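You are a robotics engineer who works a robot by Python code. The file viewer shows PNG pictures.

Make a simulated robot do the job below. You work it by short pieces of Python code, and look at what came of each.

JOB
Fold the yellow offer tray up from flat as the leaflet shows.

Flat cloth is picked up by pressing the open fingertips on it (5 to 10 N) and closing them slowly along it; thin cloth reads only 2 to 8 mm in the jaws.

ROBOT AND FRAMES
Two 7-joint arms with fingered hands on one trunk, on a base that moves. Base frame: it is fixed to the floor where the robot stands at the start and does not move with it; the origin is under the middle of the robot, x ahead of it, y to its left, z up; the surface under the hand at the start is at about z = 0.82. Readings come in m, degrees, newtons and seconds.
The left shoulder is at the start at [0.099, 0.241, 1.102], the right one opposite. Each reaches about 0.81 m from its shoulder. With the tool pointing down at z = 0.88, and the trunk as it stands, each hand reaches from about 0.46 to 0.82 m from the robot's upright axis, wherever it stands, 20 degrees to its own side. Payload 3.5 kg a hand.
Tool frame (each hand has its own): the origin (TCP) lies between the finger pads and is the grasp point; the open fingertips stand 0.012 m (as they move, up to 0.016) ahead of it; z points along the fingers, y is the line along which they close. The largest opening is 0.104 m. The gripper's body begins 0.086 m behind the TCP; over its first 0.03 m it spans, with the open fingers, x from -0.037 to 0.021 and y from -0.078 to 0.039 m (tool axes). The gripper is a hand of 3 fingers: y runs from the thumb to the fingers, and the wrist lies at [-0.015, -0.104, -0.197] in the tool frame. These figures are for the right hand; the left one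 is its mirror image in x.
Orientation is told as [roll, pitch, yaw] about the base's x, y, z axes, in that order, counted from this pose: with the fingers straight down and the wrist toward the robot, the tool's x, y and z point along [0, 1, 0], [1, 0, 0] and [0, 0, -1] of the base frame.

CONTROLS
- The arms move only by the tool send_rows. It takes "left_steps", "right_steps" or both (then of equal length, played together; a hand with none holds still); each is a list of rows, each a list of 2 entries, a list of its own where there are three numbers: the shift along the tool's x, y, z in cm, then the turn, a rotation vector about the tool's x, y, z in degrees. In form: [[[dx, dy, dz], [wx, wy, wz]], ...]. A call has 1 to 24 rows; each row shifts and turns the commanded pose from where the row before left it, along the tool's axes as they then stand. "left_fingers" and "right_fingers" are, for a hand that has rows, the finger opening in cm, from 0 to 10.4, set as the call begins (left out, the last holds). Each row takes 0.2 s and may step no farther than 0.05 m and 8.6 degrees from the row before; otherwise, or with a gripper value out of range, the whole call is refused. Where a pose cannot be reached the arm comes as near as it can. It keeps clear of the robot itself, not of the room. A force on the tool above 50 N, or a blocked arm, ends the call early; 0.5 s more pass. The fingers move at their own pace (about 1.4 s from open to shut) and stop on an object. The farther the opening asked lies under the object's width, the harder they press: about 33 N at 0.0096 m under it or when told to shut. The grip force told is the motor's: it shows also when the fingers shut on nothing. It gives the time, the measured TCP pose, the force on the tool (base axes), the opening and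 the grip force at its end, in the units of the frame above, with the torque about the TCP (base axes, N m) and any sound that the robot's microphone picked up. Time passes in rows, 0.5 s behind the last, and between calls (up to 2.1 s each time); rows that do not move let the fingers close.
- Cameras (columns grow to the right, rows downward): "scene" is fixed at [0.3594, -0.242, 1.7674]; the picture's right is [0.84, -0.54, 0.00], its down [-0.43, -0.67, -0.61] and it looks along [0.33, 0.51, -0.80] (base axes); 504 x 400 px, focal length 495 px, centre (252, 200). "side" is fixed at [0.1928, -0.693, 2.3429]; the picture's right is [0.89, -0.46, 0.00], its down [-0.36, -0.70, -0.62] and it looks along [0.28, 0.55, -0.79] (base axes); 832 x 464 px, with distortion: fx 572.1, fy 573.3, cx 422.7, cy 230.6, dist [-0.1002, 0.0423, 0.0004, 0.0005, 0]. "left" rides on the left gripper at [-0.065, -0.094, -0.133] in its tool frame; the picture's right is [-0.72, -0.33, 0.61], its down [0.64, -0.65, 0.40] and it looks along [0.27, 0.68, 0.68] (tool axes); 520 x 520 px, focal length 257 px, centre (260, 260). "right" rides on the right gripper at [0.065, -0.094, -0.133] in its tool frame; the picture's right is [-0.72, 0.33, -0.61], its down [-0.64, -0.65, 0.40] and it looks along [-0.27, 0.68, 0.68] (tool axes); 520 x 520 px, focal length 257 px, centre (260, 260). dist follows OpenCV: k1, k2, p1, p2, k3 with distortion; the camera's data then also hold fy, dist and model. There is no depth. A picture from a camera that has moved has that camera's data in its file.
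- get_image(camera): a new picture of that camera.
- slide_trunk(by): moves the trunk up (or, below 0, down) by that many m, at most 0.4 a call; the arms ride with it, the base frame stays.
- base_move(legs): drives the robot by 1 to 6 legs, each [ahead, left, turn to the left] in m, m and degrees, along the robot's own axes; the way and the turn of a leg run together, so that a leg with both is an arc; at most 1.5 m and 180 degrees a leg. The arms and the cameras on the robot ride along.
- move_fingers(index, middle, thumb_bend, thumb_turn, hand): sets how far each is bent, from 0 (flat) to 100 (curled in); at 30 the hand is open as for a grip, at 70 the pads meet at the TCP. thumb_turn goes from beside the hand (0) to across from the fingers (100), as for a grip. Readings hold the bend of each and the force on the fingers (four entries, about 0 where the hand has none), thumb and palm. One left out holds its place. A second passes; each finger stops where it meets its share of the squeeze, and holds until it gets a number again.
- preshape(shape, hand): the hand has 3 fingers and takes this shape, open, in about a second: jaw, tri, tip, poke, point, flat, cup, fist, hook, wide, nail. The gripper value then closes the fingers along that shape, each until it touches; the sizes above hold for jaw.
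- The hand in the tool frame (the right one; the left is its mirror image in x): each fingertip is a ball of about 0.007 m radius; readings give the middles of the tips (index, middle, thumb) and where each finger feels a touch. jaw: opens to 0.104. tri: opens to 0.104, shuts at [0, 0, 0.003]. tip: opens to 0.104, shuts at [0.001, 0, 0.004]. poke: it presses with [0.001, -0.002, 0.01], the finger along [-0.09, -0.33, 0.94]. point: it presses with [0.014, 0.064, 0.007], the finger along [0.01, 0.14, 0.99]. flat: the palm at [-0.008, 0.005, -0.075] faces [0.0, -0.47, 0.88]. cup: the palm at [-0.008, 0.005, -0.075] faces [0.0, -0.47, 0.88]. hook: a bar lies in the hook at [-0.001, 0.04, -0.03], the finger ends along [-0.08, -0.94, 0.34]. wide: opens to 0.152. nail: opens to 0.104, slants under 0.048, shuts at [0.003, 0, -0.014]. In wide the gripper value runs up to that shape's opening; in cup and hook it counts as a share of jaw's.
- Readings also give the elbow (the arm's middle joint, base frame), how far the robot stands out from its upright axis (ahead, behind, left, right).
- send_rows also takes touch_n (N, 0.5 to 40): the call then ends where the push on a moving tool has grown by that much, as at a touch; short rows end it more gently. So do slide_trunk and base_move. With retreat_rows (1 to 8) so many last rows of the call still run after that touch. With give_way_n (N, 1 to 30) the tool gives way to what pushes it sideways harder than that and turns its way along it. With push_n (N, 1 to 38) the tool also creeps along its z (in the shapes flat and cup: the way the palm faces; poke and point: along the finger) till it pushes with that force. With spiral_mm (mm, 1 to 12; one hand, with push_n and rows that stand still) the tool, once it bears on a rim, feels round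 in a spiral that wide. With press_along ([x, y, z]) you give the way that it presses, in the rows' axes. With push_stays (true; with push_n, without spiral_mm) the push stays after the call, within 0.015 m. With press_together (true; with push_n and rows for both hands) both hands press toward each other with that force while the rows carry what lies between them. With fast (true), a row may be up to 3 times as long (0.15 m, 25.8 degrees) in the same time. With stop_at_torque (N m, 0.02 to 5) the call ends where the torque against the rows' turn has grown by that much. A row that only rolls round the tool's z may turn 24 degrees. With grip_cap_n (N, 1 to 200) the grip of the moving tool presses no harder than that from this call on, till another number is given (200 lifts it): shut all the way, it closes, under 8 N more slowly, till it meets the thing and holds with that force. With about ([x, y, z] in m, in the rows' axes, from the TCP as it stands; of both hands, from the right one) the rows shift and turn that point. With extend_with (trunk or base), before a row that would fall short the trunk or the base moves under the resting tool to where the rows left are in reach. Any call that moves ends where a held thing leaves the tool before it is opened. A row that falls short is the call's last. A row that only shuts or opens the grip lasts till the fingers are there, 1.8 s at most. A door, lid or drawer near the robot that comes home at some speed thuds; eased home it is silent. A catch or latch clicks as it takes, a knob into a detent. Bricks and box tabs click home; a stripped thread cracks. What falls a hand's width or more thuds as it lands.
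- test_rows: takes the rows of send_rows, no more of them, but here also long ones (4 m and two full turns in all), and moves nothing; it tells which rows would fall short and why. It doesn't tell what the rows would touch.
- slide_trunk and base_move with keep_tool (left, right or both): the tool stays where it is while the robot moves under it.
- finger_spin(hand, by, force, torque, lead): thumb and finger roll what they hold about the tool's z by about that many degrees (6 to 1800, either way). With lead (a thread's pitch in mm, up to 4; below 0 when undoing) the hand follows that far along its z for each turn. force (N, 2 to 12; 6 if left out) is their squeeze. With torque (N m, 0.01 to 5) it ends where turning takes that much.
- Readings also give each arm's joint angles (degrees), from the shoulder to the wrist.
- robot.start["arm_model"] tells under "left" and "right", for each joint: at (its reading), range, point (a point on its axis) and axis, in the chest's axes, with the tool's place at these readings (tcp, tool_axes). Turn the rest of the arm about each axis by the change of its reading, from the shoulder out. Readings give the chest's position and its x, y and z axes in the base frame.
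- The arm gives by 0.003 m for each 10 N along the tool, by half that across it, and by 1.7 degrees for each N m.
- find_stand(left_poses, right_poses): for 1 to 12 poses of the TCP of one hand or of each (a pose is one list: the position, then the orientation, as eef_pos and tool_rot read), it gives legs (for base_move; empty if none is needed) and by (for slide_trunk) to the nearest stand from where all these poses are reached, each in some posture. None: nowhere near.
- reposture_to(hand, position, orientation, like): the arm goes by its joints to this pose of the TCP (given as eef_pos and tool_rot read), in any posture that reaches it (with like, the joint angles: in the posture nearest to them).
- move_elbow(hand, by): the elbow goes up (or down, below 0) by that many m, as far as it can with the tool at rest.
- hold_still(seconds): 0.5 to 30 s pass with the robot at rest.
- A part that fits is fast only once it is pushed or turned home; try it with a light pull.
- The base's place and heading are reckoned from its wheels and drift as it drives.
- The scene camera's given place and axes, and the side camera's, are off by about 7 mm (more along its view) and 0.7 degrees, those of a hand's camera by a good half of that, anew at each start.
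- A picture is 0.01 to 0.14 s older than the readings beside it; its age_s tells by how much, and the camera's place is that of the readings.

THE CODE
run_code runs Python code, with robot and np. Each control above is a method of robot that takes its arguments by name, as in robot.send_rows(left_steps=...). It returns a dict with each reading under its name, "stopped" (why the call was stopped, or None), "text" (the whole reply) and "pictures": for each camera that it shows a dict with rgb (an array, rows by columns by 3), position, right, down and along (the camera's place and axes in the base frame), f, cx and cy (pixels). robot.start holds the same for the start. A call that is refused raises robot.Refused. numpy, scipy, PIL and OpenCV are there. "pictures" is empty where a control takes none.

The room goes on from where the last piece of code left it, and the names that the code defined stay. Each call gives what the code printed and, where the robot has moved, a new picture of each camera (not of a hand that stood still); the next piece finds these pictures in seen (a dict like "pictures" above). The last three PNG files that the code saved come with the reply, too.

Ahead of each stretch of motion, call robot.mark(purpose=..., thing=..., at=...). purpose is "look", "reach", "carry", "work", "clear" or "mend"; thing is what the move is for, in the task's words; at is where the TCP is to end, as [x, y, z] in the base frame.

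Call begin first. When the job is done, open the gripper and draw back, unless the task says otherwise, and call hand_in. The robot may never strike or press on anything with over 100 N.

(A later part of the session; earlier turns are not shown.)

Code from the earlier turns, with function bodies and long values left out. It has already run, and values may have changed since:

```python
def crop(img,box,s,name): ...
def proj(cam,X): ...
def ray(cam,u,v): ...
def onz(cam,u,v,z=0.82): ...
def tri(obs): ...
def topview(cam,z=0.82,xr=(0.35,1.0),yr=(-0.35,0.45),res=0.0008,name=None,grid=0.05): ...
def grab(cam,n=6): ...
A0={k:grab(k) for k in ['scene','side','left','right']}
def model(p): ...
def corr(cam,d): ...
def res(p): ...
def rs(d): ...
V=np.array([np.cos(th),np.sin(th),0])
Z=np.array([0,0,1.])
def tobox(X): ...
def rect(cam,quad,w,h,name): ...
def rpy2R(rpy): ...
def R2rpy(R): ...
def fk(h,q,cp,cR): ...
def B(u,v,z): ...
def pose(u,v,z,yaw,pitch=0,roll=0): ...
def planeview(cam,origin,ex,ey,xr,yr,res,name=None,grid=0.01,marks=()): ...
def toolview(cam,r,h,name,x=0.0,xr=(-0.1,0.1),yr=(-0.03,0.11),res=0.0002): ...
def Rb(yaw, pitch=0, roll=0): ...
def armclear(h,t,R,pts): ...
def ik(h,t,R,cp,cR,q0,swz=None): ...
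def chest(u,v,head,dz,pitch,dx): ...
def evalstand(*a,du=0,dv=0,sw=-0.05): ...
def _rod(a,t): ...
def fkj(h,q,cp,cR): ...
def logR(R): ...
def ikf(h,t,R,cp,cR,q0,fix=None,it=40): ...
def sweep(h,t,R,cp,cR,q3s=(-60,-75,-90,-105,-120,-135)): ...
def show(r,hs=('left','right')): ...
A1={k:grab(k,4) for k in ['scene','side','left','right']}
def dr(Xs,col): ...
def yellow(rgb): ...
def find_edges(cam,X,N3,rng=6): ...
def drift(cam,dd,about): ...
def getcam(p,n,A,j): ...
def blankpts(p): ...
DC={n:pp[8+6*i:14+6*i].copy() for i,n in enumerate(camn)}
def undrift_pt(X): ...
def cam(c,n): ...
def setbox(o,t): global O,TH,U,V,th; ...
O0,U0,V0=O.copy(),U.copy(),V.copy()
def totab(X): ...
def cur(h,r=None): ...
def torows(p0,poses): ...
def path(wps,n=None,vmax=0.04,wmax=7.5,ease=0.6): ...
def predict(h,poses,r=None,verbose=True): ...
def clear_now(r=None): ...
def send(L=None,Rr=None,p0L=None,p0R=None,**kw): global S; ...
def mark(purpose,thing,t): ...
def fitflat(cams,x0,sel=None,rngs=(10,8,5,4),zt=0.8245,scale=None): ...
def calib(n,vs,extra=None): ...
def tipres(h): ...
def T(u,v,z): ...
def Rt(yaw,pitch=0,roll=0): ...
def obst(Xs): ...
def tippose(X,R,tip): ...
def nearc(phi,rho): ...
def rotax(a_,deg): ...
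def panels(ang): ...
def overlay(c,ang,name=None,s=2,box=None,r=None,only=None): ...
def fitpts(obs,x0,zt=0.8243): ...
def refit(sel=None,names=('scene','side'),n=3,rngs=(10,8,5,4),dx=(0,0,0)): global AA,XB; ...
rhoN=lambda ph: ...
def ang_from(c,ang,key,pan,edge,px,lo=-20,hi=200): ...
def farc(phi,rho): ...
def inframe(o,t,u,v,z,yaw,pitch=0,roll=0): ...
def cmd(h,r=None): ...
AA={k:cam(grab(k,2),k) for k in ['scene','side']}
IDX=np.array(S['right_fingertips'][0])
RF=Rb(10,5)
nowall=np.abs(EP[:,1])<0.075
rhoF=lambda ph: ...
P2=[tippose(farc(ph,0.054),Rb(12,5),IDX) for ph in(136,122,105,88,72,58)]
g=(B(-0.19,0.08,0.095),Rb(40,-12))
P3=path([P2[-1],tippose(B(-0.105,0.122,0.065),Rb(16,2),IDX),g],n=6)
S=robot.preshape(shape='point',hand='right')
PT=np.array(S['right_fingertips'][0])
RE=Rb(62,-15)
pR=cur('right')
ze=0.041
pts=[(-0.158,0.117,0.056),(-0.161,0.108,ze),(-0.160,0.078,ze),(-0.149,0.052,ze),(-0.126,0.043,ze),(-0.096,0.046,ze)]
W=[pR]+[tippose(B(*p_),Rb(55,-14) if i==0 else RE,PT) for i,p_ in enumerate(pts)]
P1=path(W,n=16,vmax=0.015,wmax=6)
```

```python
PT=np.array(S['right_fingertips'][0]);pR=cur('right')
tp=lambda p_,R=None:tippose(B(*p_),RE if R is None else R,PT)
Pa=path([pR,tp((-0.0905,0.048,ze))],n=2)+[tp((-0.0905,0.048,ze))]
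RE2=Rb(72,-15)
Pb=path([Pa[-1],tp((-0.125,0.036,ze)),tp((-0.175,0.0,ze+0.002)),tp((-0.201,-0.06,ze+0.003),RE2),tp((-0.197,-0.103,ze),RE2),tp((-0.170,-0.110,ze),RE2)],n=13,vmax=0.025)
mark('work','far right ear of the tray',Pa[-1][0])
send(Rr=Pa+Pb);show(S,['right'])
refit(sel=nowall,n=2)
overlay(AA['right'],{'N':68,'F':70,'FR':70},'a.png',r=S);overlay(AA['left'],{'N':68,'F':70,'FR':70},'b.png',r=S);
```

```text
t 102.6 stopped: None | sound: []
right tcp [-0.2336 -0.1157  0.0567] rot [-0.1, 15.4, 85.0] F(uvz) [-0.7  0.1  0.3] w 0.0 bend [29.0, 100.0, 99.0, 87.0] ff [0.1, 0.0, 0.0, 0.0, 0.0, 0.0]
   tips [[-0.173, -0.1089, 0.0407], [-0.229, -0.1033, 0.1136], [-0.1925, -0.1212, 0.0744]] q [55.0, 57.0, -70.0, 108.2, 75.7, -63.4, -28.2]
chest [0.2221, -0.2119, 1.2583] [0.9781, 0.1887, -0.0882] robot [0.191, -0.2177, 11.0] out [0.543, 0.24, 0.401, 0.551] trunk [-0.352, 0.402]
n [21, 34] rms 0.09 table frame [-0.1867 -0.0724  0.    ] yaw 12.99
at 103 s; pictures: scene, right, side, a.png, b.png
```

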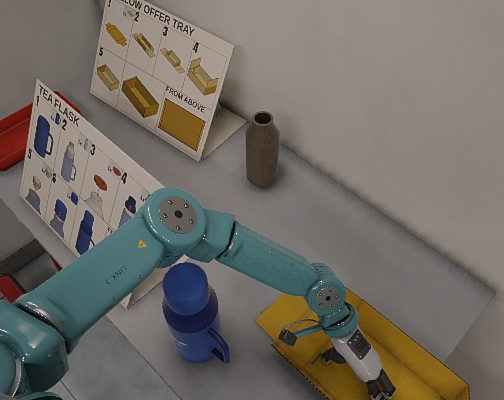

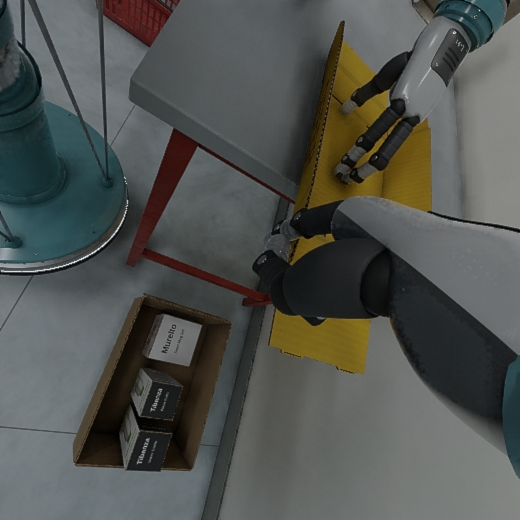

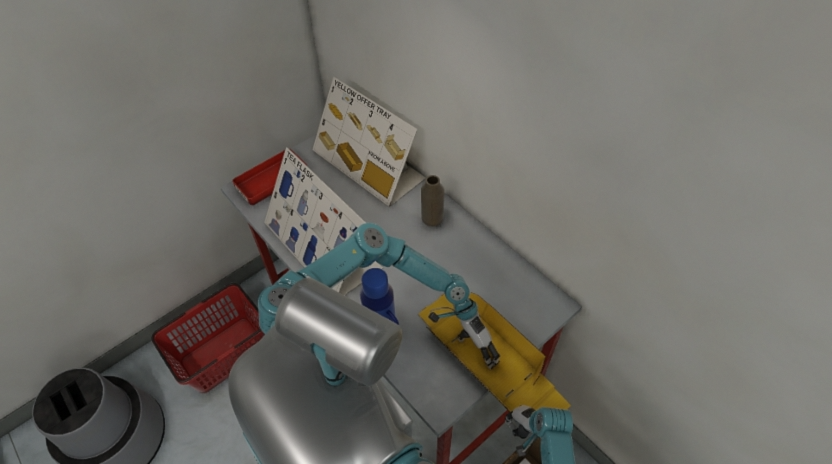

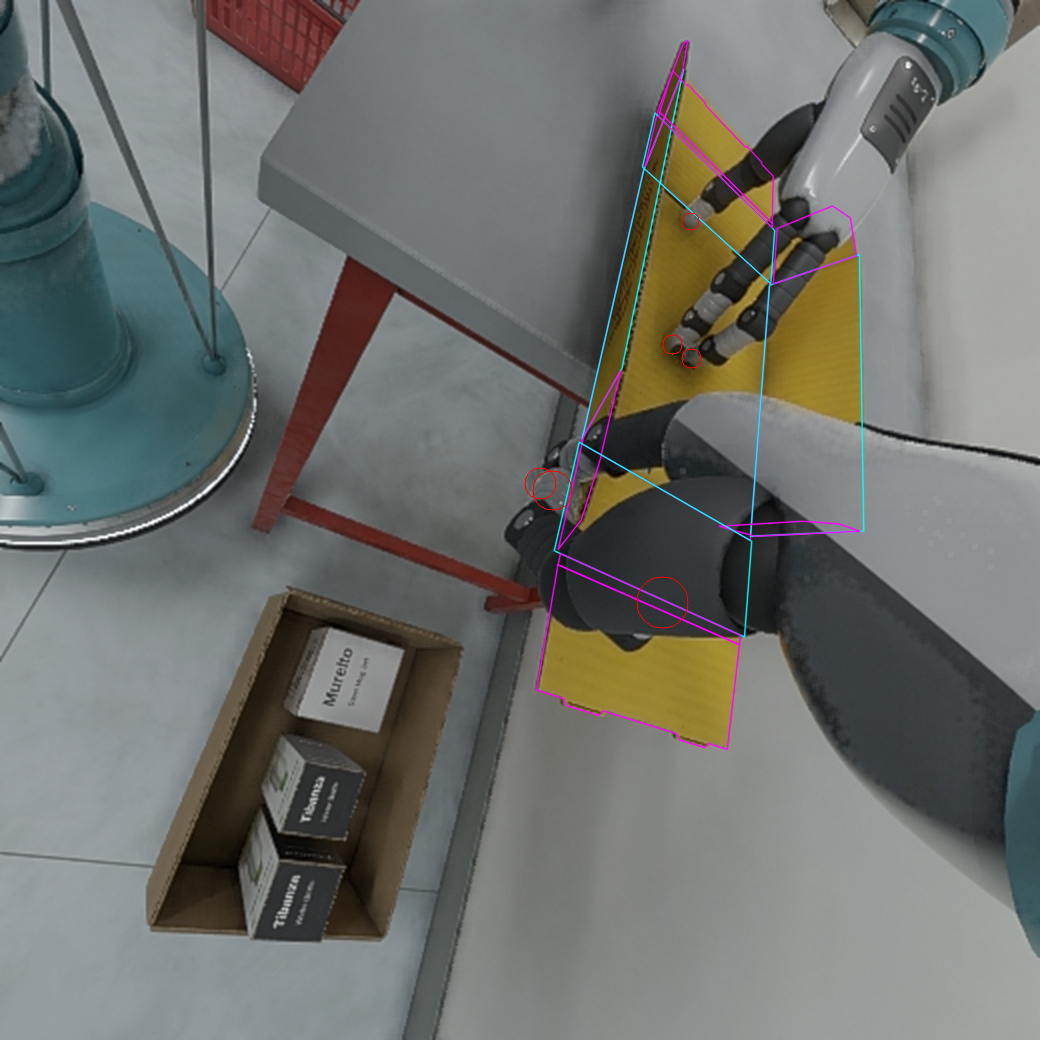

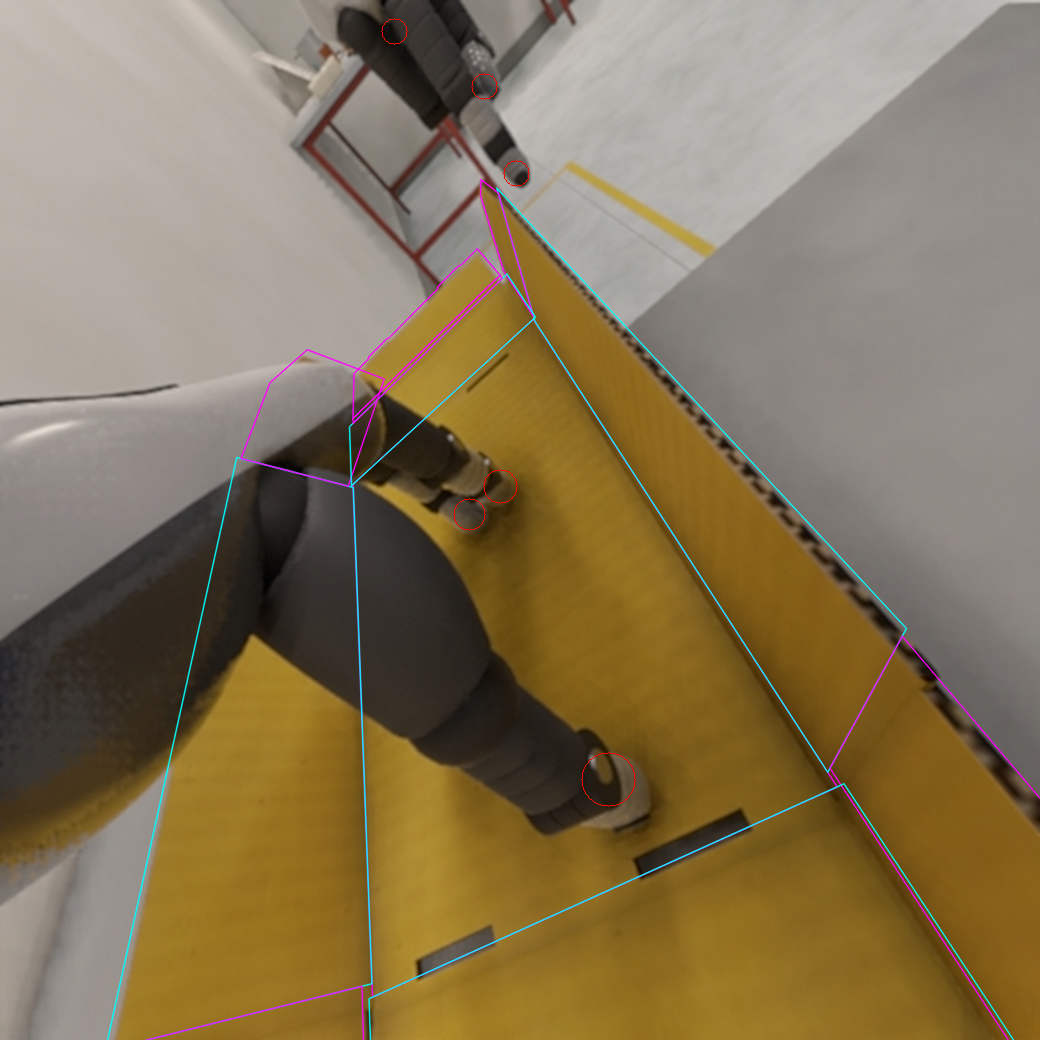

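```python
pR=cur('right');RE2=Rb(72,-15)
pts=[(-0.163,-0.098,ze),(-0.160,-0.076,ze),(-0.149,-0.053,ze),(-0.126,-0.044,ze),(-0.0905,-0.049,ze)]
P1=path([pR]+[tp(p_,RE2) for p_ in pts],n=13,vmax=0.015);P1+=[P1[-1]]
mark('work','near right ear of the tray',P1[-1][0])
send(Rr=P1);show(S,['right']);print(S.get('right_touch'))
refit(sel=nowall,n=2)
overlay(AA['right'],{'N':66,'F':70,'FR':68,'NR':132},'a.png',r=S);overlay(AA['left'],{'N':66,'F':70,'FR':68,'NR':132},'b.png',r=S);
cp=np.array(S['chest position']);cR=np.array(S['chest axes']).T
PTL=PT*[-1,1,1]
for nm,p_ in dict(near0=(0.17,-0.11,ze),near1=(0.09,-0.049,ze),far0=(0.165,0.11,ze)).items():
  for yaw,pit in((10,-15),(-20,-15),(-20,-25),(-60,-15),(-60,-30),(-100,-25)):
    o=sweep('left',*tippose(B(*p_),Rb(yaw,pit),PTL),cp,cR,(-90,-105,-120))
    print(nm,yaw,pit,[(a_[0],a_[1][0],list(a_[2])) for a_ in o])
```

```text
t 105.9 stopped: None | sound: []
right tcp [-0.1509 -0.0548  0.0592] rot [-0.1, 14.9, 85.1] F(uvz) [-1.1  1.1 -1.2] w 0.0 bend [29.0, 100.0, 99.0, 87.0] ff [0.7, 0.1, 0.1, 0.1, 0.0, 0.0]
   tips [[-0.0888, -0.0488, 0.0427], [-0.1468, -0.0427, 0.1162], [-0.11, -0.0605, 0.0772]] q [61.4, 38.7, -72.3, 93.9, 73.1, -67.0, -24.4]
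chest [0.222, -0.212, 1.2589] [0.9781, 0.1887, -0.0878] robot [0.191, -0.2177, 11.0] out [0.543, 0.24, 0.401, 0.48] trunk [-0.352, 0.402]
[[0.0172, 0.069, 0.0045], None, None]
n [21, 32] rms 0.14 table frame [-0.1867 -0.0723  0.    ] yaw 13.02
near0 10 -15 [(0.001, 'f', [60, 48, -90, 133, 33, -90, 99]), (0.001, 'f', [73, 47, -105, 133, 36, -85, 107]), (0.001, 'f', [87, 43, -120, 133, 39, -78, 116])]
near0 -20 -15 [(-0.021, 'f', [62, 59, -90, 131, 38, -70, 63]), (-0.021, 'f', [75, 58, -105, 131, 38, -65, 69]), (-0.021, 'f', [88, 55, -120, 131, 38, -60, 76])]
near0 -20 -25 [(-0.004, 'f', [68, 54, -90, 125, 54, -75, 57]), (-0.004, 'f', [81, 53, -105, 125, 56, -68, 62]), (-0.004, 'f', [93, 50, -120, 125, 58, -60, 68])]
near0 -60 -15 [(-0.036, 'f', [67, 61, -90, 118, 65, -53, 3]), (-0.036, 'f', [80, 61, -105, 118, 66, -47, 6]), (-0.036, 'f', [92, 58, -120, 118, 67, -41, 10])]
near0 -60 -30 [(0.013, 'f', [73, 50, -90, 113, 69, -73, 7]), (0.015, 'f', [85, 49, -105, 113, 73, -65, 10]), (0.015, 'f', [96, 46, -120, 113, 77, -56, 13])]
near0 -100 -25 [(-0.024, 'f', [74, 47, -90, 103, 81, -69, -42]), (-0.024, 'f', [85, 46, -105, 103, 86, -61, -41]), (-0.024, 'f', [96, 43, -120, 103, 93, -52, -41])]
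near1 10 -15 [(-0.005, 'f', [66, 30, -90, 114, 39, -90, 98]), (0.024, 'f', [79, 28, -105, 114, 46, -82, 107]), (0.053, 'f', [92, 24, -120, 114, 52, -71, 116])]
near1 -20 -15 [(-0.002, 'f', [68, 40, -90, 115, 44, -73, 64]), (0.013, 'f', [80, 38, -105, 115, 47, -65, 72]), (0.028, 'f', [92, 34, -120, 115, 49, -57, 80])]
near1 -20 -25 [(0.016, 'f', [72, 35, -90, 107, 58, -76, 57]), (0.036, 'f', [85, 34, -105, 107, 64, -67, 63]), (0.057, 'f', [96, 30, -120, 107, 69, -56, 68])]
near1 -60 -15 [(0.004, 'f', [72, 43, -90, 103, 67, -57, 6]), (0.016, 'f', [83, 42, -105, 103, 71, -48, 10]), (0.028, 'f', [94, 38, -120, 103, 75, -39, 14])]
near1 -60 -30 [(0.03, 'f', [76, 32, -90, 94, 72, -74, 6]), (0.054, 'f', [87, 30, -105, 94, 80, -65, 8]), (0.074, 'f', [97, 27, -120, 94, 89, -54, 10])]
near1 -100 -25 [(0.036, 'f', [77, 28, -90, 83, 84, -71, -45]), (0.058, 'f', [87, 27, -105, 83, 93, -62, -44]), (0.074, 'f', [96, 24, -120, 83, 105, -52, -46])]
far0 10 -15 [(0.024, 'f', [75, 31, -90, 81, 53, -69, 70]), (0.046, 'f', [85, 29, -105, 81, 61, -62, 76]), (0.066, 'f', [94, 26, -120, 81, 69, -53, 80])]
far0 -20 -15 [(0.033, 'f', [76, 35, -90, 77, 66, -56, 30]), (0.051, 'f', [85, 34, -105, 77, 73, -49, 33]), (0.065, 'f', [93, 31, -120, 77, 82, -41, 36])]
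far0 -20 -25 [(0.049, 'f', [79, 27, -90, 63, 76, -66, 20]), (0.069, 'f', [87, 27, -105, 63, 87, -59, 21]), (0.086, 'f', [94, 24, -120, 63, 99, -51, 21])]
far0 -60 -15 [(0.047, 'f', [78, 27, -90, 50, 98, -57, -41]), (0.062, 'f', [84, 27, -105, 50, 111, -51, -43]), (0.076, 'f', [90, 25, -120, 50, 126, -46, -47])]
far0 -60 -30 [(0.06, 'f', [81, 11, -90, 27, 91, -71, -43]), (0.069, 'f', [84, 11, -105, 27, 105, -68, -43]), (0.078, 'f', [88, 9, -120, 27, 120, -64, -45])]
far0 -100 -25 []
at 106 s; pictures: scene, right, side, a.png, b.png
```

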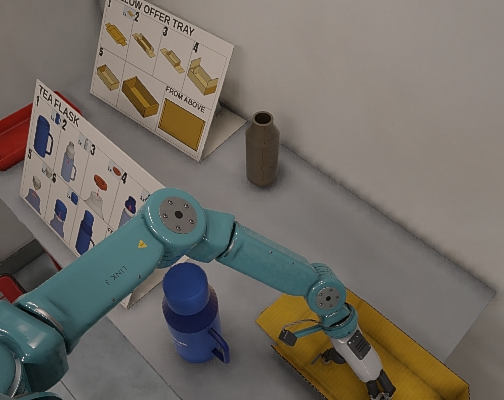

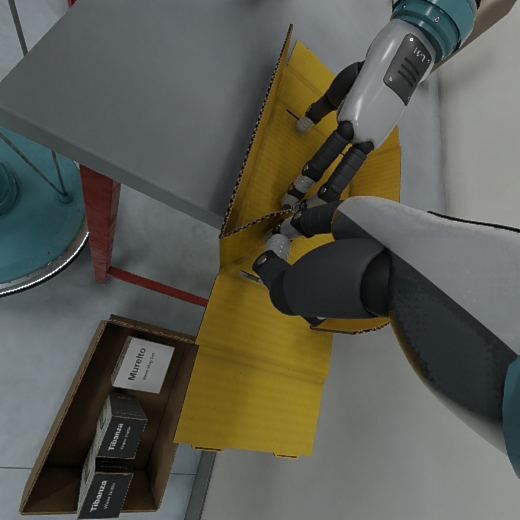

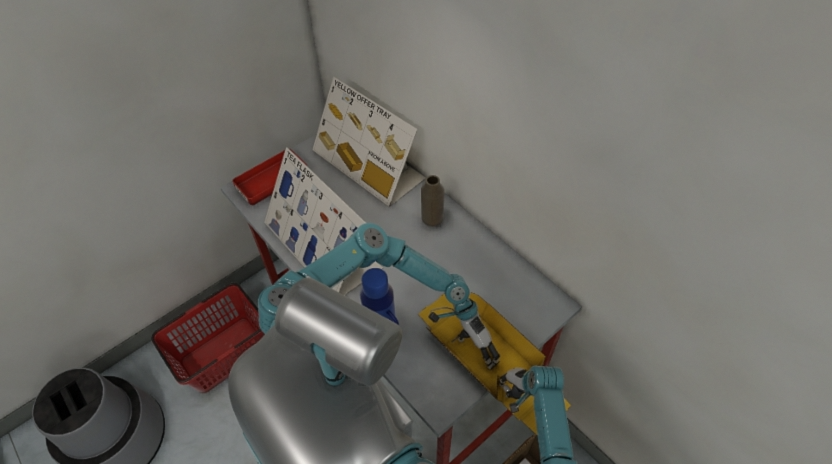

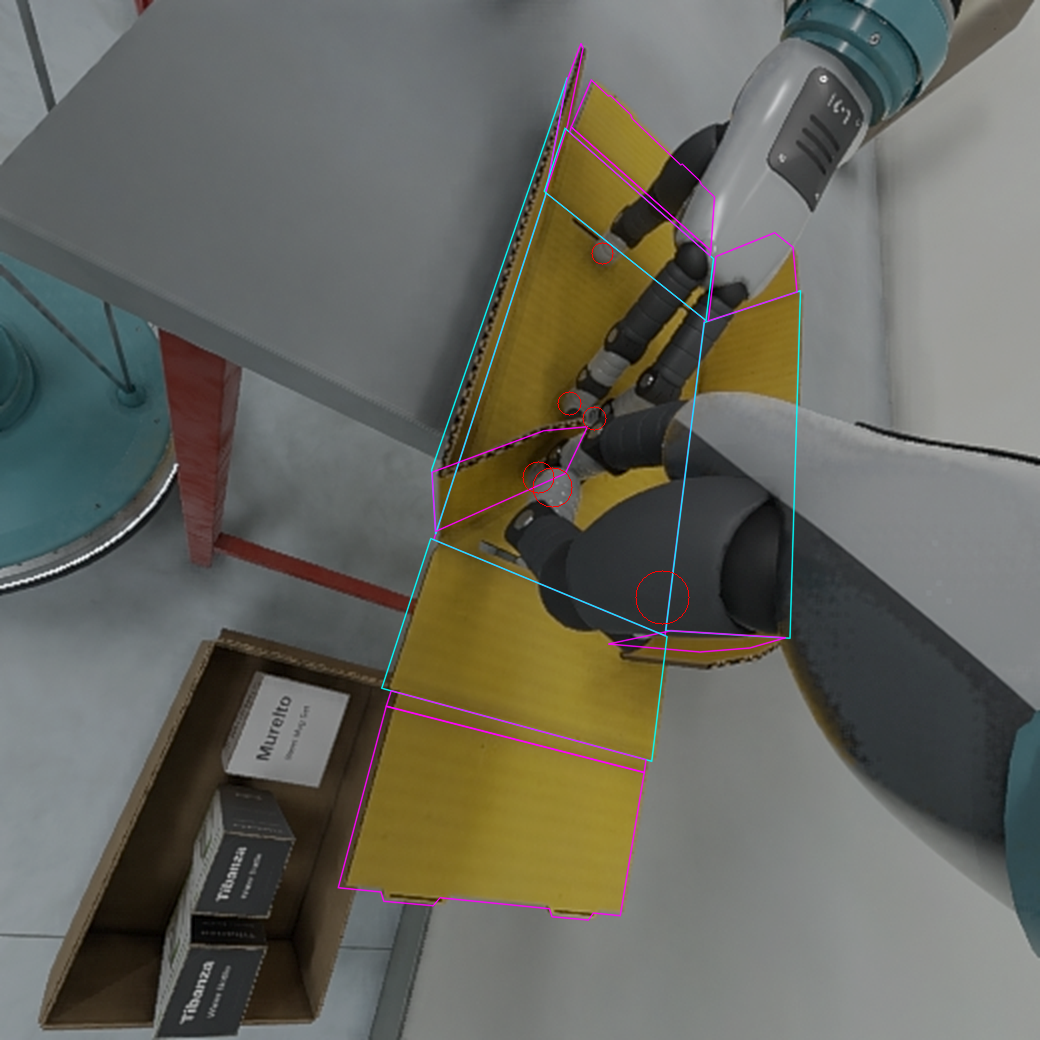

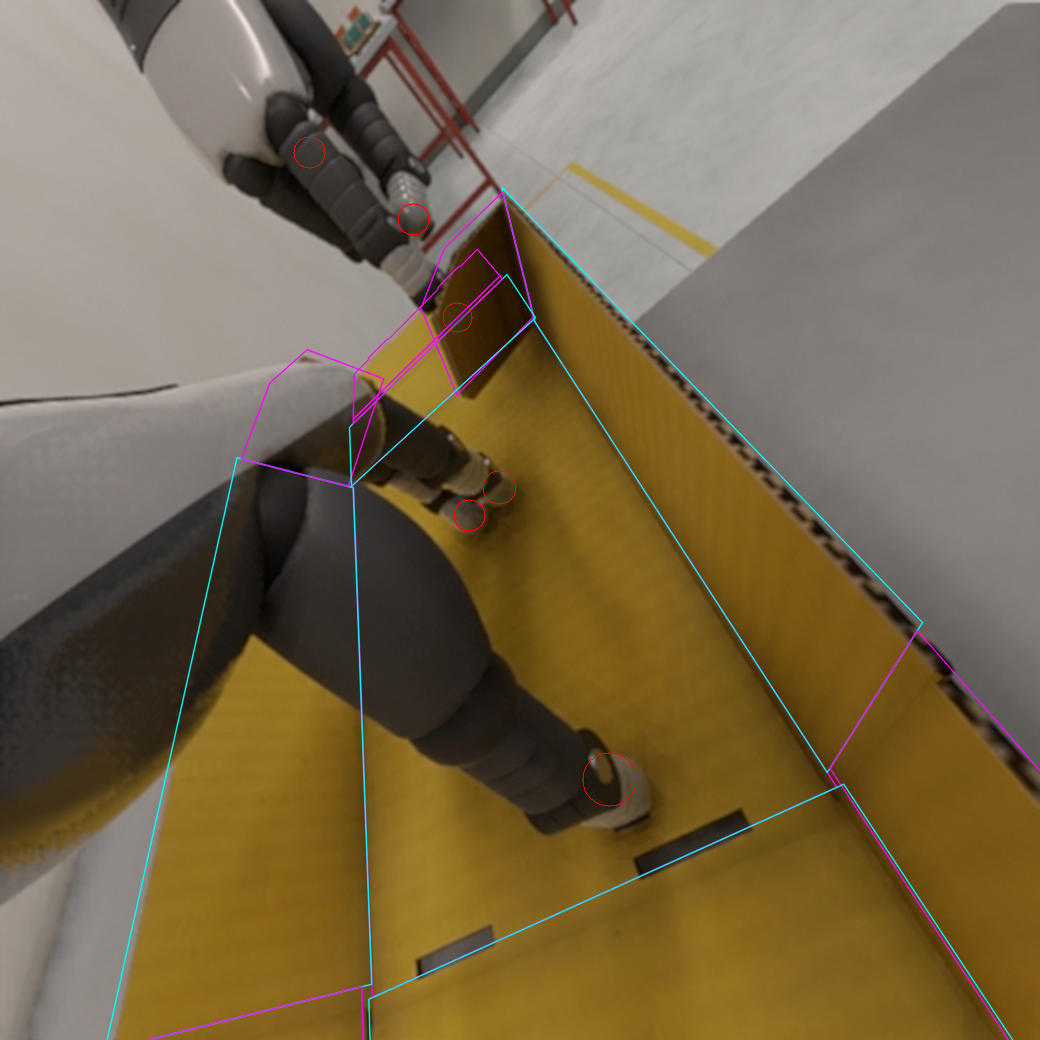

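```python
cs=cam(A0['scene'],'scene');c0=corr(A0['left'],DC['left']);c1=corr(A1['left'],DC['left'])
for o in([(cs,140+345/4,90+1015/4),(c0,180+1065/4,60+580/4),(c1,459,269)],[(cs,140+350/4,90+1088/4),(c0,180+1110/4,60+715/4),(c1,466,285)]):
    X,e=tri(o);print(totab(X),e)
def sw(nm,pose_):
    o=sweep('left',*pose_,cp,cR,(-90,-105,-120,-130))
    print(nm,[(a_[0],a_[1][0],'q3 %d q4 %d q5 %d'%tuple(a_[2][2:5])) for a_ in o])
for dv in(0,0.03):
    print('dv',dv)
    for yaw,pit in((30,-15),(10,-25),(-20,-35),(-60,-38)): sw('near0 %d %d'%(yaw,pit),tippose(B(0.165,-0.108+dv,ze),Rb(yaw,pit),PTL))
    TC=np.array([0,-0.010,0.003])
    for yaw,pit,vv in((-90,5,0.02),(-75,5,0.02),(-105,5,0.02),(-90,-5,0.02)):
        sw('flap0 %d %d'%(yaw,pit),tippose(B(0.262,vv+dv,0.012),Rb(yaw,pit),TC))
    sw('pinch',(B(0.115,dv,0.03),Rb(-90,0)));sw('roll',(B(0.10,dv,0.065),Rb(-90,25)))
```

```text
[ 0.0305 -0.2397  0.1278] [array([-0.8,  1.3]), array([-2.1, -0.1]), array([-0.6, -0.6])]
[ 0.0265 -0.2425  0.0589] [array([ 0.3, -0.2]), array([ 0.1, -0.3]), array([0.4, 0.5])]
dv 0
near0 30 -15 [(-0.009, 'f', 'q3 -90 q4 128 q5 37'), (0.01, 'f', 'q3 -105 q4 128 q5 43'), (0.02, 'f', 'q3 -120 q4 128 q5 48'), (0.02, 'f', 'q3 -130 q4 128 q5 51')]
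near0 10 -25 [(0.006, 'f', 'q3 -90 q4 127 q5 50'), (0.007, 'f', 'q3 -105 q4 127 q5 53'), (0.007, 'f', 'q3 -120 q4 127 q5 56'), (0.007, 'f', 'q3 -130 q4 127 q5 58')]
near0 -20 -35 [(0.017, 'f', 'q3 -90 q4 116 q5 67'), (0.021, 'f', 'q3 -105 q4 116 q5 72'), (0.021, 'f', 'q3 -120 q4 116 q5 76'), (0.021, 'f', 'q3 -130 q4 116 q5 79')]
near0 -60 -38 [(0.023, 'f', 'q3 -90 q4 107 q5 71'), (0.035, 'f', 'q3 -105 q4 107 q5 77'), (0.038, 'f', 'q3 -120 q4 107 q5 83'), (0.038, 'f', 'q3 -130 q4 107 q5 88')]
flap0 -90 5 [(0.008, 't', 'q3 -90 q4 52 q5 131'), (0.01, 't', 'q3 -105 q4 52 q5 144'), (0.015, 't', 'q3 -120 q4 52 q5 159')]
flap0 -75 5 [(-0.003, 't', 'q3 -90 q4 64 q5 127'), (-0.002, 't', 'q3 -105 q4 65 q5 141'), (0.001, 't', 'q3 -120 q4 65 q5 157')]
flap0 -105 5 [(0.022, 'f', 'q3 -90 q4 35 q5 131'), (0.028, 'f', 'q3 -105 q4 35 q5 144'), (0.033, 'f', 'q3 -120 q4 35 q5 158')]
flap0 -90 -5 [(0.024, 't', 'q3 -90 q4 59 q5 116'), (0.027, 't', 'q3 -105 q4 59 q5 128'), (0.036, 't', 'q3 -120 q4 59 q5 143'), (0.044, 't', 'q3 -130 q4 59 q5 154')]
pinch [(0.002, 'f', 'q3 -90 q4 70 q5 109'), (0.018, 'f', 'q3 -105 q4 70 q5 123'), (0.035, 'f', 'q3 -120 q4 70 q5 140'), (0.046, 'f', 'q3 -130 q4 70 q5 154')]
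roll [(0.001, 'f', 'q3 -90 q4 66 q5 148'), (0.012, 'f', 'q3 -105 q4 66 q5 164')]
dv 0.03
near0 30 -15 [(-0.007, 'f', 'q3 -90 q4 123 q5 39'), (0.012, 'f', 'q3 -105 q4 123 q5 45'), (0.028, 'f', 'q3 -120 q4 123 q5 51'), (0.028, 'f', 'q3 -130 q4 123 q5 54')]
near0 10 -25 [(0.007, 'f', 'q3 -90 q4 120 q5 53'), (0.019, 'f', 'q3 -105 q4 120 q5 57'), (0.023, 'f', 'q3 -120 q4 120 q5 60'), (0.023, 'f', 'q3 -130 q4 120 q5 62')]
near0 -20 -35 [(0.02, 'f', 'q3 -90 q4 108 q5 70'), (0.032, 'f', 'q3 -105 q4 108 q5 75'), (0.042, 'f', 'q3 -120 q4 108 q5 80'), (0.042, 'f', 'q3 -130 q4 108 q5 85')]
near0 -60 -38 [(0.029, 'f', 'q3 -90 q4 100 q5 73'), (0.046, 'f', 'q3 -105 q4 100 q5 80'), (0.058, 'f', 'q3 -120 q4 100 q5 87'), (0.061, 'f', 'q3 -130 q4 100 q5 93')]
flap0 -90 5 [(0.02, 'f', 'q3 -90 q4 32 q5 134'), (0.028, 'f', 'q3 -105 q4 32 q5 149'), (0.032, 'f', 'q3 -120 q4 32 q5 163')]
flap0 -75 5 [(0.008, 't', 'q3 -90 q4 51 q5 131'), (0.01, 't', 'q3 -105 q4 51 q5 146'), (0.015, 't', 'q3 -120 q4 51 q5 162')]
flap0 -105 5 []
flap0 -90 -5 [(0.026, 'f', 'q3 -90 q4 43 q5 120'), (0.036, 'f', 'q3 -105 q4 43 q5 134'), (0.044, 'f', 'q3 -120 q4 43 q5 149'), (0.049, 'f', 'q3 -130 q4 43 q5 159')]
pinch [(0.006, 'f', 'q3 -90 q4 58 q5 114'), (0.025, 'f', 'q3 -105 q4 58 q5 129'), (0.043, 'f', 'q3 -120 q4 58 q5 147'), (0.052, 'f', 'q3 -130 q4 58 q5 160')]
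roll [(-0.0, 'f', 'q3 -90 q4 53 q5 150')]
at 106 s; pictures: none, as the robot has not moved
```

```python
_ob=obst
def obst(Xs):
    o=_ob(Xs);d=np.atleast_2d(Xs)-O0;u=d@U0;v=d@V0;z=d[:,2]
    a=np.hypot(u-np.clip(u,0.032,0.07),v+0.241)-0.011;b=z-0.145
    a2=np.hypot(u-0.111,v+0.243)
    def cyl(r,h): 
        aa=a2-r;bb=z-h;return np.where((aa>0)&(bb>0),np.hypot(aa,bb),np.maximum(aa,bb))
    o['flask']=np.minimum.reduce([cyl(0.037,0.251),cyl(0.053,0.185),np.where((a>0)&(b>0),np.hypot(a,b),np.maximum(a,b))]);return o
pR=cur('right');pL=cmd('left');pm=cur('left')
gR=(B(-0.11,-0.003,0.115),Rb(86,-4))
PR=path([pR,tp((-0.125,-0.04,ze+0.003),RE2),tp((-0.148,-0.022,0.065),Rb(76,-13)),tp((-0.13,-0.012,0.10),Rb(82,-8)),gR],n=10)
gL=(B(0.10,-0.035,0.135),Rb(-72,-20))
PL=[pL]*3+path([pL,(pm[0]+0.04*Z+0.002*V,Rb(-88,-2)),(B(0.06,-0.025,0.10),Rb(-82,-10)),gL],n=7)
predict('left',PL);predict('right',PR)
print(max(np.linalg.norm(r_[0]) for r_ in torows(pL,PL)),max(np.linalg.norm(r_[1]) for r_ in torows(pL,PL)))
mark('clear','right ears of the tray',gR[0])
send(L=PL,Rr=PR,p0L=pL);clear_now()
mark('reach','floor of the tray',B(-0.06,0,0.014))
S=robot.preshape(shape='jaw',hand='right')
S=robot.preshape(shape='point',hand='left');show(S);print(S['left_fingertips'])
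refit(sel=nowall,n=2)
overlay(AA['side'],{'N':68,'F':70,'FR':62,'NR':68},'a.png',s=6,box=(405,280,595,430));overlay(AA['left'],{'N':68,'F':70,'FR':62,'NR':68},'b.png',r=S);
```

```text
left rows 10 min clear 0.013 flask at 0 max ik err 0.0002 end q [ 117.   16. -139.   93.  122.  -33.  -17.] elbow [ 0.1262 -0.2321  0.527 ]
right rows 10 min clear 0.267 wall at 9 max ik err 0.0000 end q [ 67.  31. -67.  79.  90. -70. -49.] elbow [-0.5469 -0.2991  0.318 ]
3.2056125880410913 6.24157973818623
left clear {} elbow [ 0.1507 -0.226   0.4956]
right clear {} elbow [-0.5468 -0.2965  0.3202]
t 111.2 stopped: None | sound: []
left tcp [ 0.1012 -0.0342  0.1317] rot [-0.1, 20.7, -59.0] F(uvz) [ 0.2  0.1 -0.2] w 0.0001 bend [28.0, 98.0, 100.0, 61.0] ff [0.0, 0.0, 0.0, 0.1, 0.0, 0.0]
   tips [[0.0442, -0.0292, 0.1085], [0.0934, -0.0209, 0.1865], [0.0567, -0.0395, 0.1461]] q [111.2, 21.0, -128.9, 92.8, 109.5, -41.4, -10.5]
right tcp [-0.1111 -0.0005  0.1166] rot [0.1, 4.1, 98.6] F(uvz) [-0.3  0.   0.8] w 0.0957 bend [31.0, 30.0, 34.0, 97.0] ff [0.1, 0.1, 0.0, 0.0, 0.1, 0.0]
   tips [[-0.0531, -0.002, 0.11], [-0.0539, 0.015, 0.1077], [-0.1706, -0.0063, 0.1206]] q [67.9, 31.0, -67.5, 78.9, 90.1, -69.8, -48.8]
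chest [0.224, -0.2125, 1.2577] [0.9779, 0.1886, -0.0899] robot [0.191, -0.2177, 11.0] out [0.573, 0.24, 0.402, 0.449] trunk [-0.352, 0.402]
[[-0.0129, 0.0603, 0.002], [0.0101, -0.0086, -0.0553], [-0.0189, 0.0329, -0.0278]]
n [31, 41] rms 0.59 table frame [-0.1844 -0.0727  0.    ] yaw 12.99
at 111 s; pictures: scene, right, left, side, a.png, b.png
```

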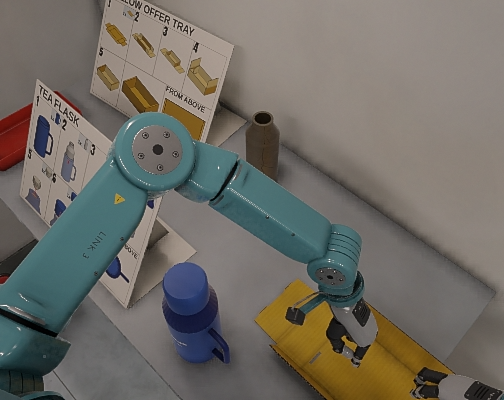

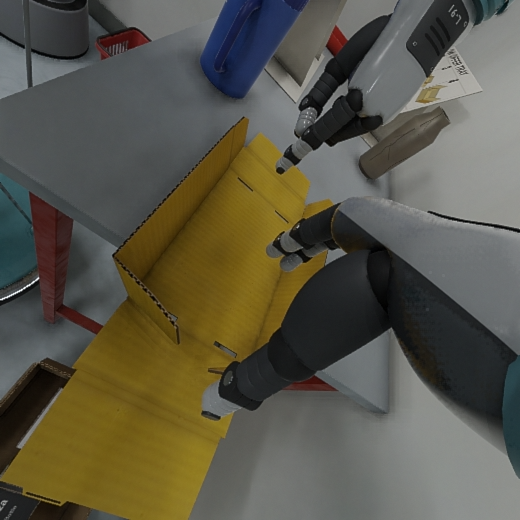

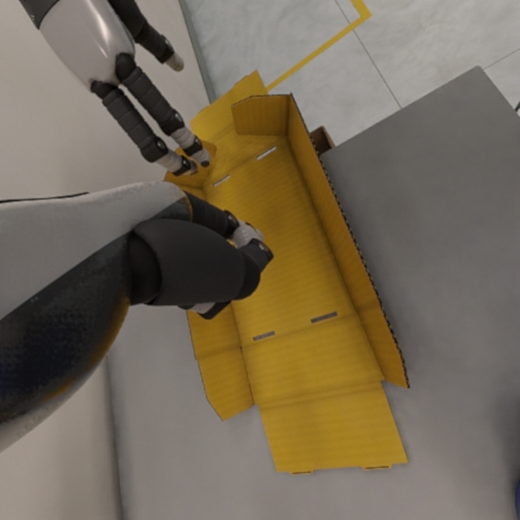

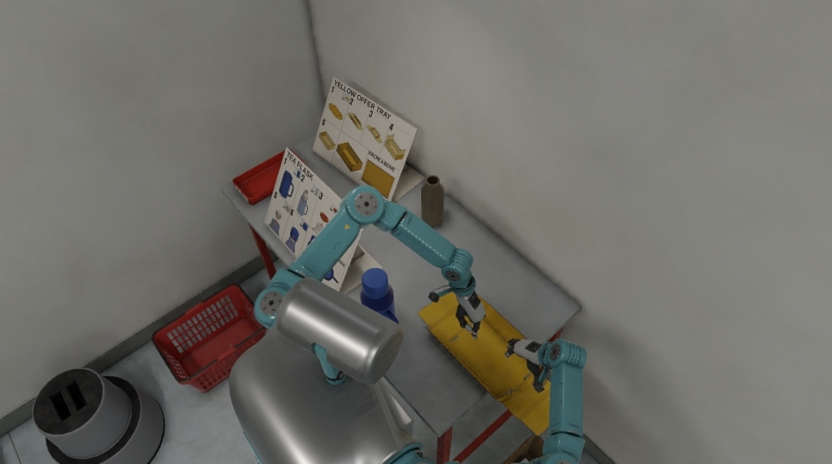

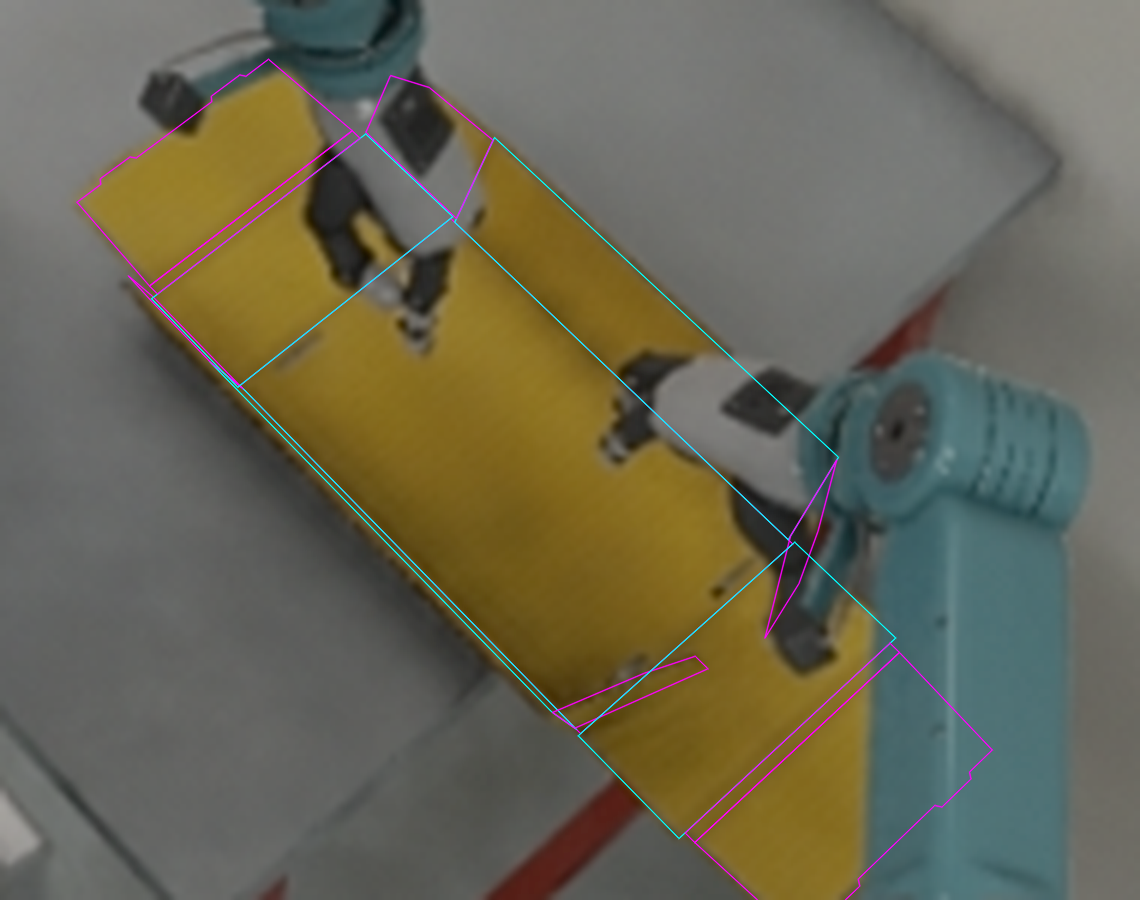

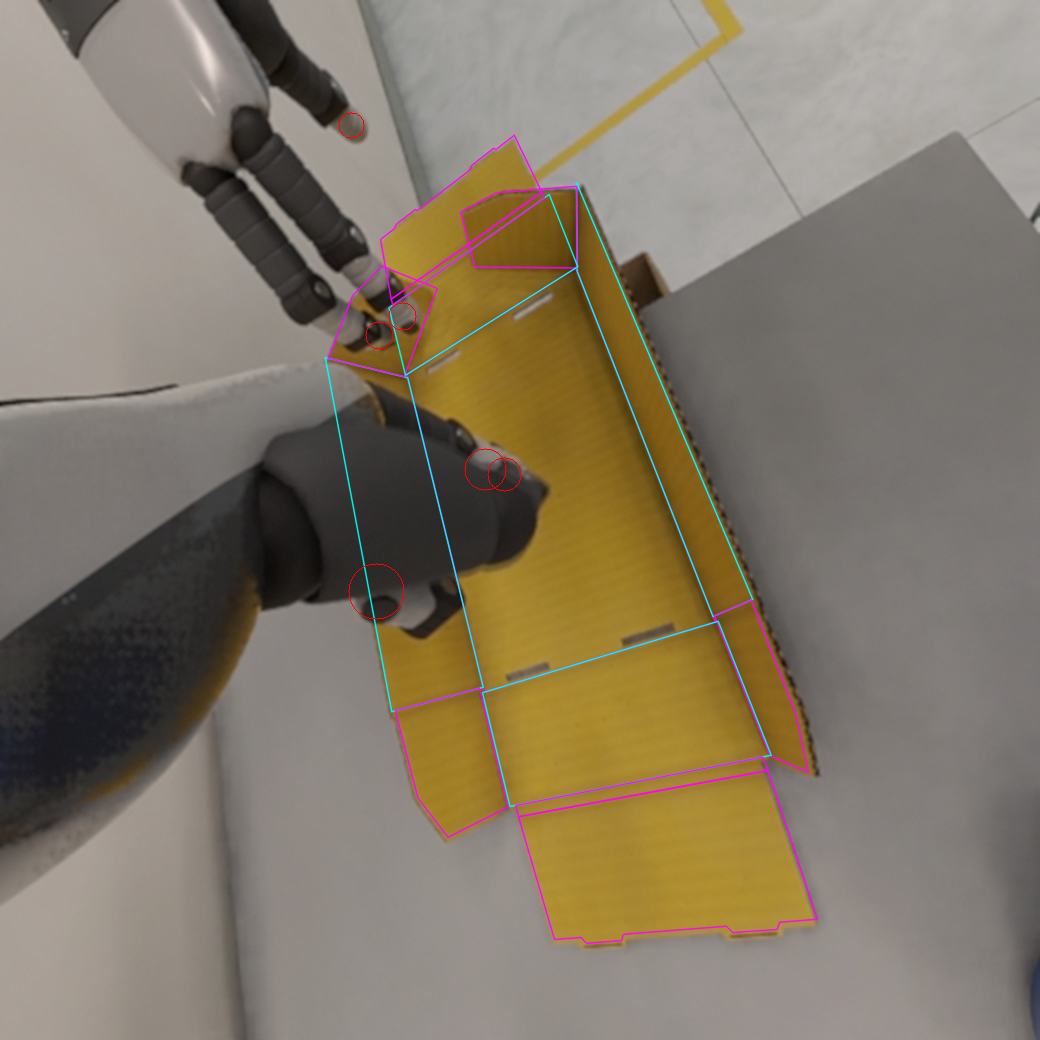

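```python
PTL=np.array([-0.014,0.0625,0.0005])
tl_=lambda p_,R:tippose(B(*p_),R,PTL)
pR=cur('right');pL=cur('left')
gR=(B(-0.058,0.0,0.02),Rb(88,-3))
PR=path([pR,(B(-0.066,0,0.085),Rb(88,-3)),gR],n=8)
gL=tl_((0.168,-0.113,0.068),Rb(-60,-38))
PL=path([pL,tl_((0.12,-0.085,0.105),Rb(-63,-33)),gL],n=8);predict('left',PL)
mark('reach','floor of the tray',B(-0.058,0,0.015))
send(L=PL,Rr=PR,right_fingers=6.0);show(S);clear_now()
pR=cur('right')
send(Rr=[(pR[0]-0.002*Z,pR[1]),(pR[0]-0.004*Z,pR[1])]+[(pR[0]-0.006*Z,pR[1])]*3,push_n=11,push_stays=True);show(S,['right']);print(S.get('right_touch'),S['left_fingertips'])
```

```text
left rows 8 min clear 0.044 flask at 7 max ik err 0.0002 end q [ 120.   26. -145.  112.  100.  -44.   12.] elbow [ 0.1827 -0.2474  0.5282]
t 114.0 stopped: None | sound: []
left tcp [ 0.2177 -0.125   0.1077] rot [-0.5, 38.1, -47.6] F(uvz) [-0.6 -0.  -0.4] w 0.0001 bend [29.0, 100.0, 99.0, 87.0] ff [0.0, 0.0, 0.0, 0.0, 0.0, 0.0]
   tips [[0.1724, -0.1138, 0.0689], [0.1962, -0.1007, 0.1574], [0.173, -0.1209, 0.1096]] q [105.4, 38.6, -124.3, 111.5, 88.1, -62.2, 12.7]
right tcp [-0.0564 -0.0013  0.0184] rot [-0.2, 2.6, 101.2] F(uvz) [0.2 0.1 0.4] w 0.0592 bend [47.0, 47.0, 47.0, 100.0] ff [0.1, 0.0, 0.0, 0.0, 0.1, 0.0]
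   tips [[-0.0208, -0.0058, 0.0127], [-0.02, 0.0102, 0.0132], [-0.0941, -0.0022, 0.018]] q [60.7, 19.0, -70.5, 63.5, 87.0, -60.7, -58.6]
chest [0.2245, -0.2116, 1.2591] [0.978, 0.1886, -0.0894] robot [0.191, -0.2177, 11.0] out [0.572, 0.24, 0.483, 0.388] trunk [-0.352, 0.402]
left clear {'flask': 0.045} elbow [ 0.2324 -0.257   0.4614]
right clear {} elbow [-0.4897 -0.2921  0.2729]
t 115.3 stopped: None | sound: []
right tcp [-0.056  -0.002   0.0134] rot [-0.1, 1.6, 101.3] F(uvz) [-2.7 -3.6 12.5] w 0.0588 bend [48.0, 47.0, 48.0, 100.0] ff [8.7, 4.1, 0.0, 0.0, 0.0, 0.1]
   tips [[-0.0218, -0.0071, 0.0088], [-0.0194, 0.0095, 0.0088], [-0.0936, -0.0028, 0.0124]] q [59.9, 18.6, -69.7, 62.1, 87.9, -60.5, -60.8]
chest [0.2228, -0.2127, 1.2572] [0.9781, 0.1886, -0.0883] robot [0.191, -0.2177, 11.0] out [0.572, 0.24, 0.483, 0.387] trunk [-0.352, 0.402]
[[0.0096, 0.0383, 0.0122], [-0.0074, 0.0364, 0.0128], None] [[-0.0125, 0.0593, 0.0029], [0.0101, -0.0066, -0.0581], [-0.0186, 0.031, -0.0266]]
at 115 s; pictures: scene, right, left, side
```

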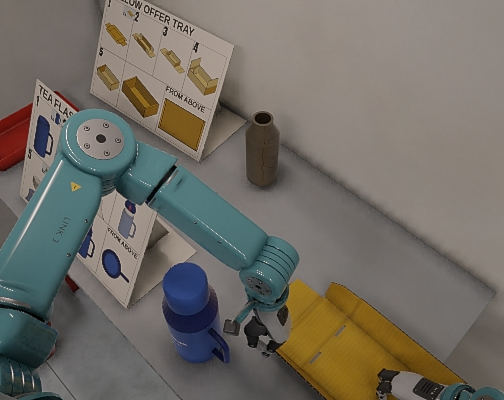

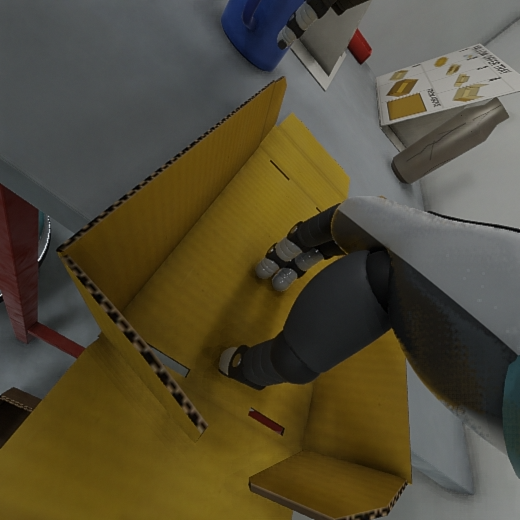

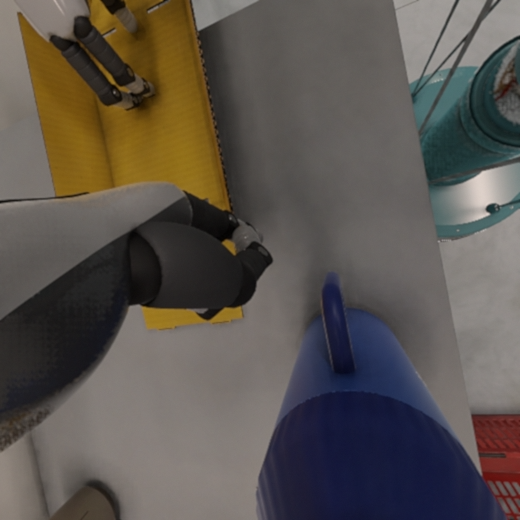

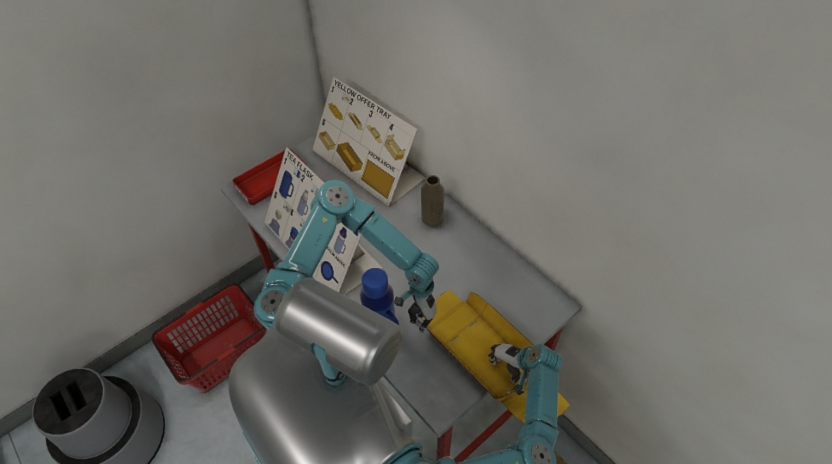

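```python
PTL=np.array(S['left_fingertips'][0]);pL=cur('left')
W=[pL,tl_((0.168,-0.108,0.046),Rb(-60,-37)),tl_((0.166,-0.080,0.044),Rb(-62,-34)),tl_((0.153,-0.055,0.043),Rb(-64,-29)),tl_((0.128,-0.045,0.042),Rb(-66,-23)),tl_((0.091,-0.049,0.042),Rb(-68,-18))]
P1=path(W,n=14,vmax=0.015);P1+=[P1[-1]];o=predict('left',P1);print([round(a_[0],3) for a_ in o])
mark('work','near left ear of the tray',P1[-1][0])
send(L=P1);show(S);clear_now();print(S.get('left_touch'))
AA={k:cam(grab(k,2),k) for k in ['left','right','scene','side']}
ang={'N':68,'F':70,'FR':62,'NR':68,'NL':132}
overlay(AA['right'],ang,'a.png',r=S,s=3,box=(150,0,450,300));overlay(AA['left'],ang,'b.png',r=S);
```

```text
left rows 15 min clear 0.042 flask at 0 max ik err 0.0002 end q [  95.   36. -119.   99.   85.  -42.   -2.] elbow [ 0.2183 -0.249   0.4184]
[0.042, 0.043, 0.046, 0.05, 0.048, 0.045, 0.044, 0.045, 0.048, 0.049, 0.048, 0.046, 0.045, 0.044, 0.044]
t 118.8 stopped: None | sound: []
left tcp [ 0.1495 -0.058   0.0643] rot [0.2, 18.1, -54.8] F(uvz) [ 1.  -0.2  0.9] w 0.0001 bend [28.0, 100.0, 99.0, 87.0] ff [0.8, 0.1, 0.1, 0.0, 0.1, 0.0]
   tips [[0.0882, -0.048, 0.0451], [0.1423, -0.0444, 0.1216], [0.1075, -0.0611, 0.0799]] q [95.0, 36.0, -118.6, 99.3, 85.0, -42.9, -1.3]
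right tcp [-0.0553 -0.0004  0.0145] rot [-0.2, 1.7, 101.0] F(uvz) [-0.2 -1.1 10.8] w 0.0597 bend [47.0, 47.0, 48.0, 100.0] ff [5.6, 5.5, 0.0, 0.0, 0.0, 0.0]
   tips [[-0.0182, -0.0052, 0.0094], [-0.0188, 0.0113, 0.0098], [-0.093, -0.0014, 0.0135]] q [60.1, 18.8, -69.7, 63.0, 87.6, -60.3, -60.0]
chest [0.2234, -0.2117, 1.2558] [0.9779, 0.1886, -0.0901] robot [0.191, -0.2177, 11.0] out [0.572, 0.24, 0.472, 0.388] trunk [-0.352, 0.402]
left clear {'flask': 0.044, 'tea': 0.118} elbow [ 0.2211 -0.2497  0.4172]
right clear {} elbow [-0.4888 -0.2953  0.2692]
[[-0.0178, 0.0685, 0.0054], None, None]
at 119 s; pictures: scene, left, side, a.png, b.png
```

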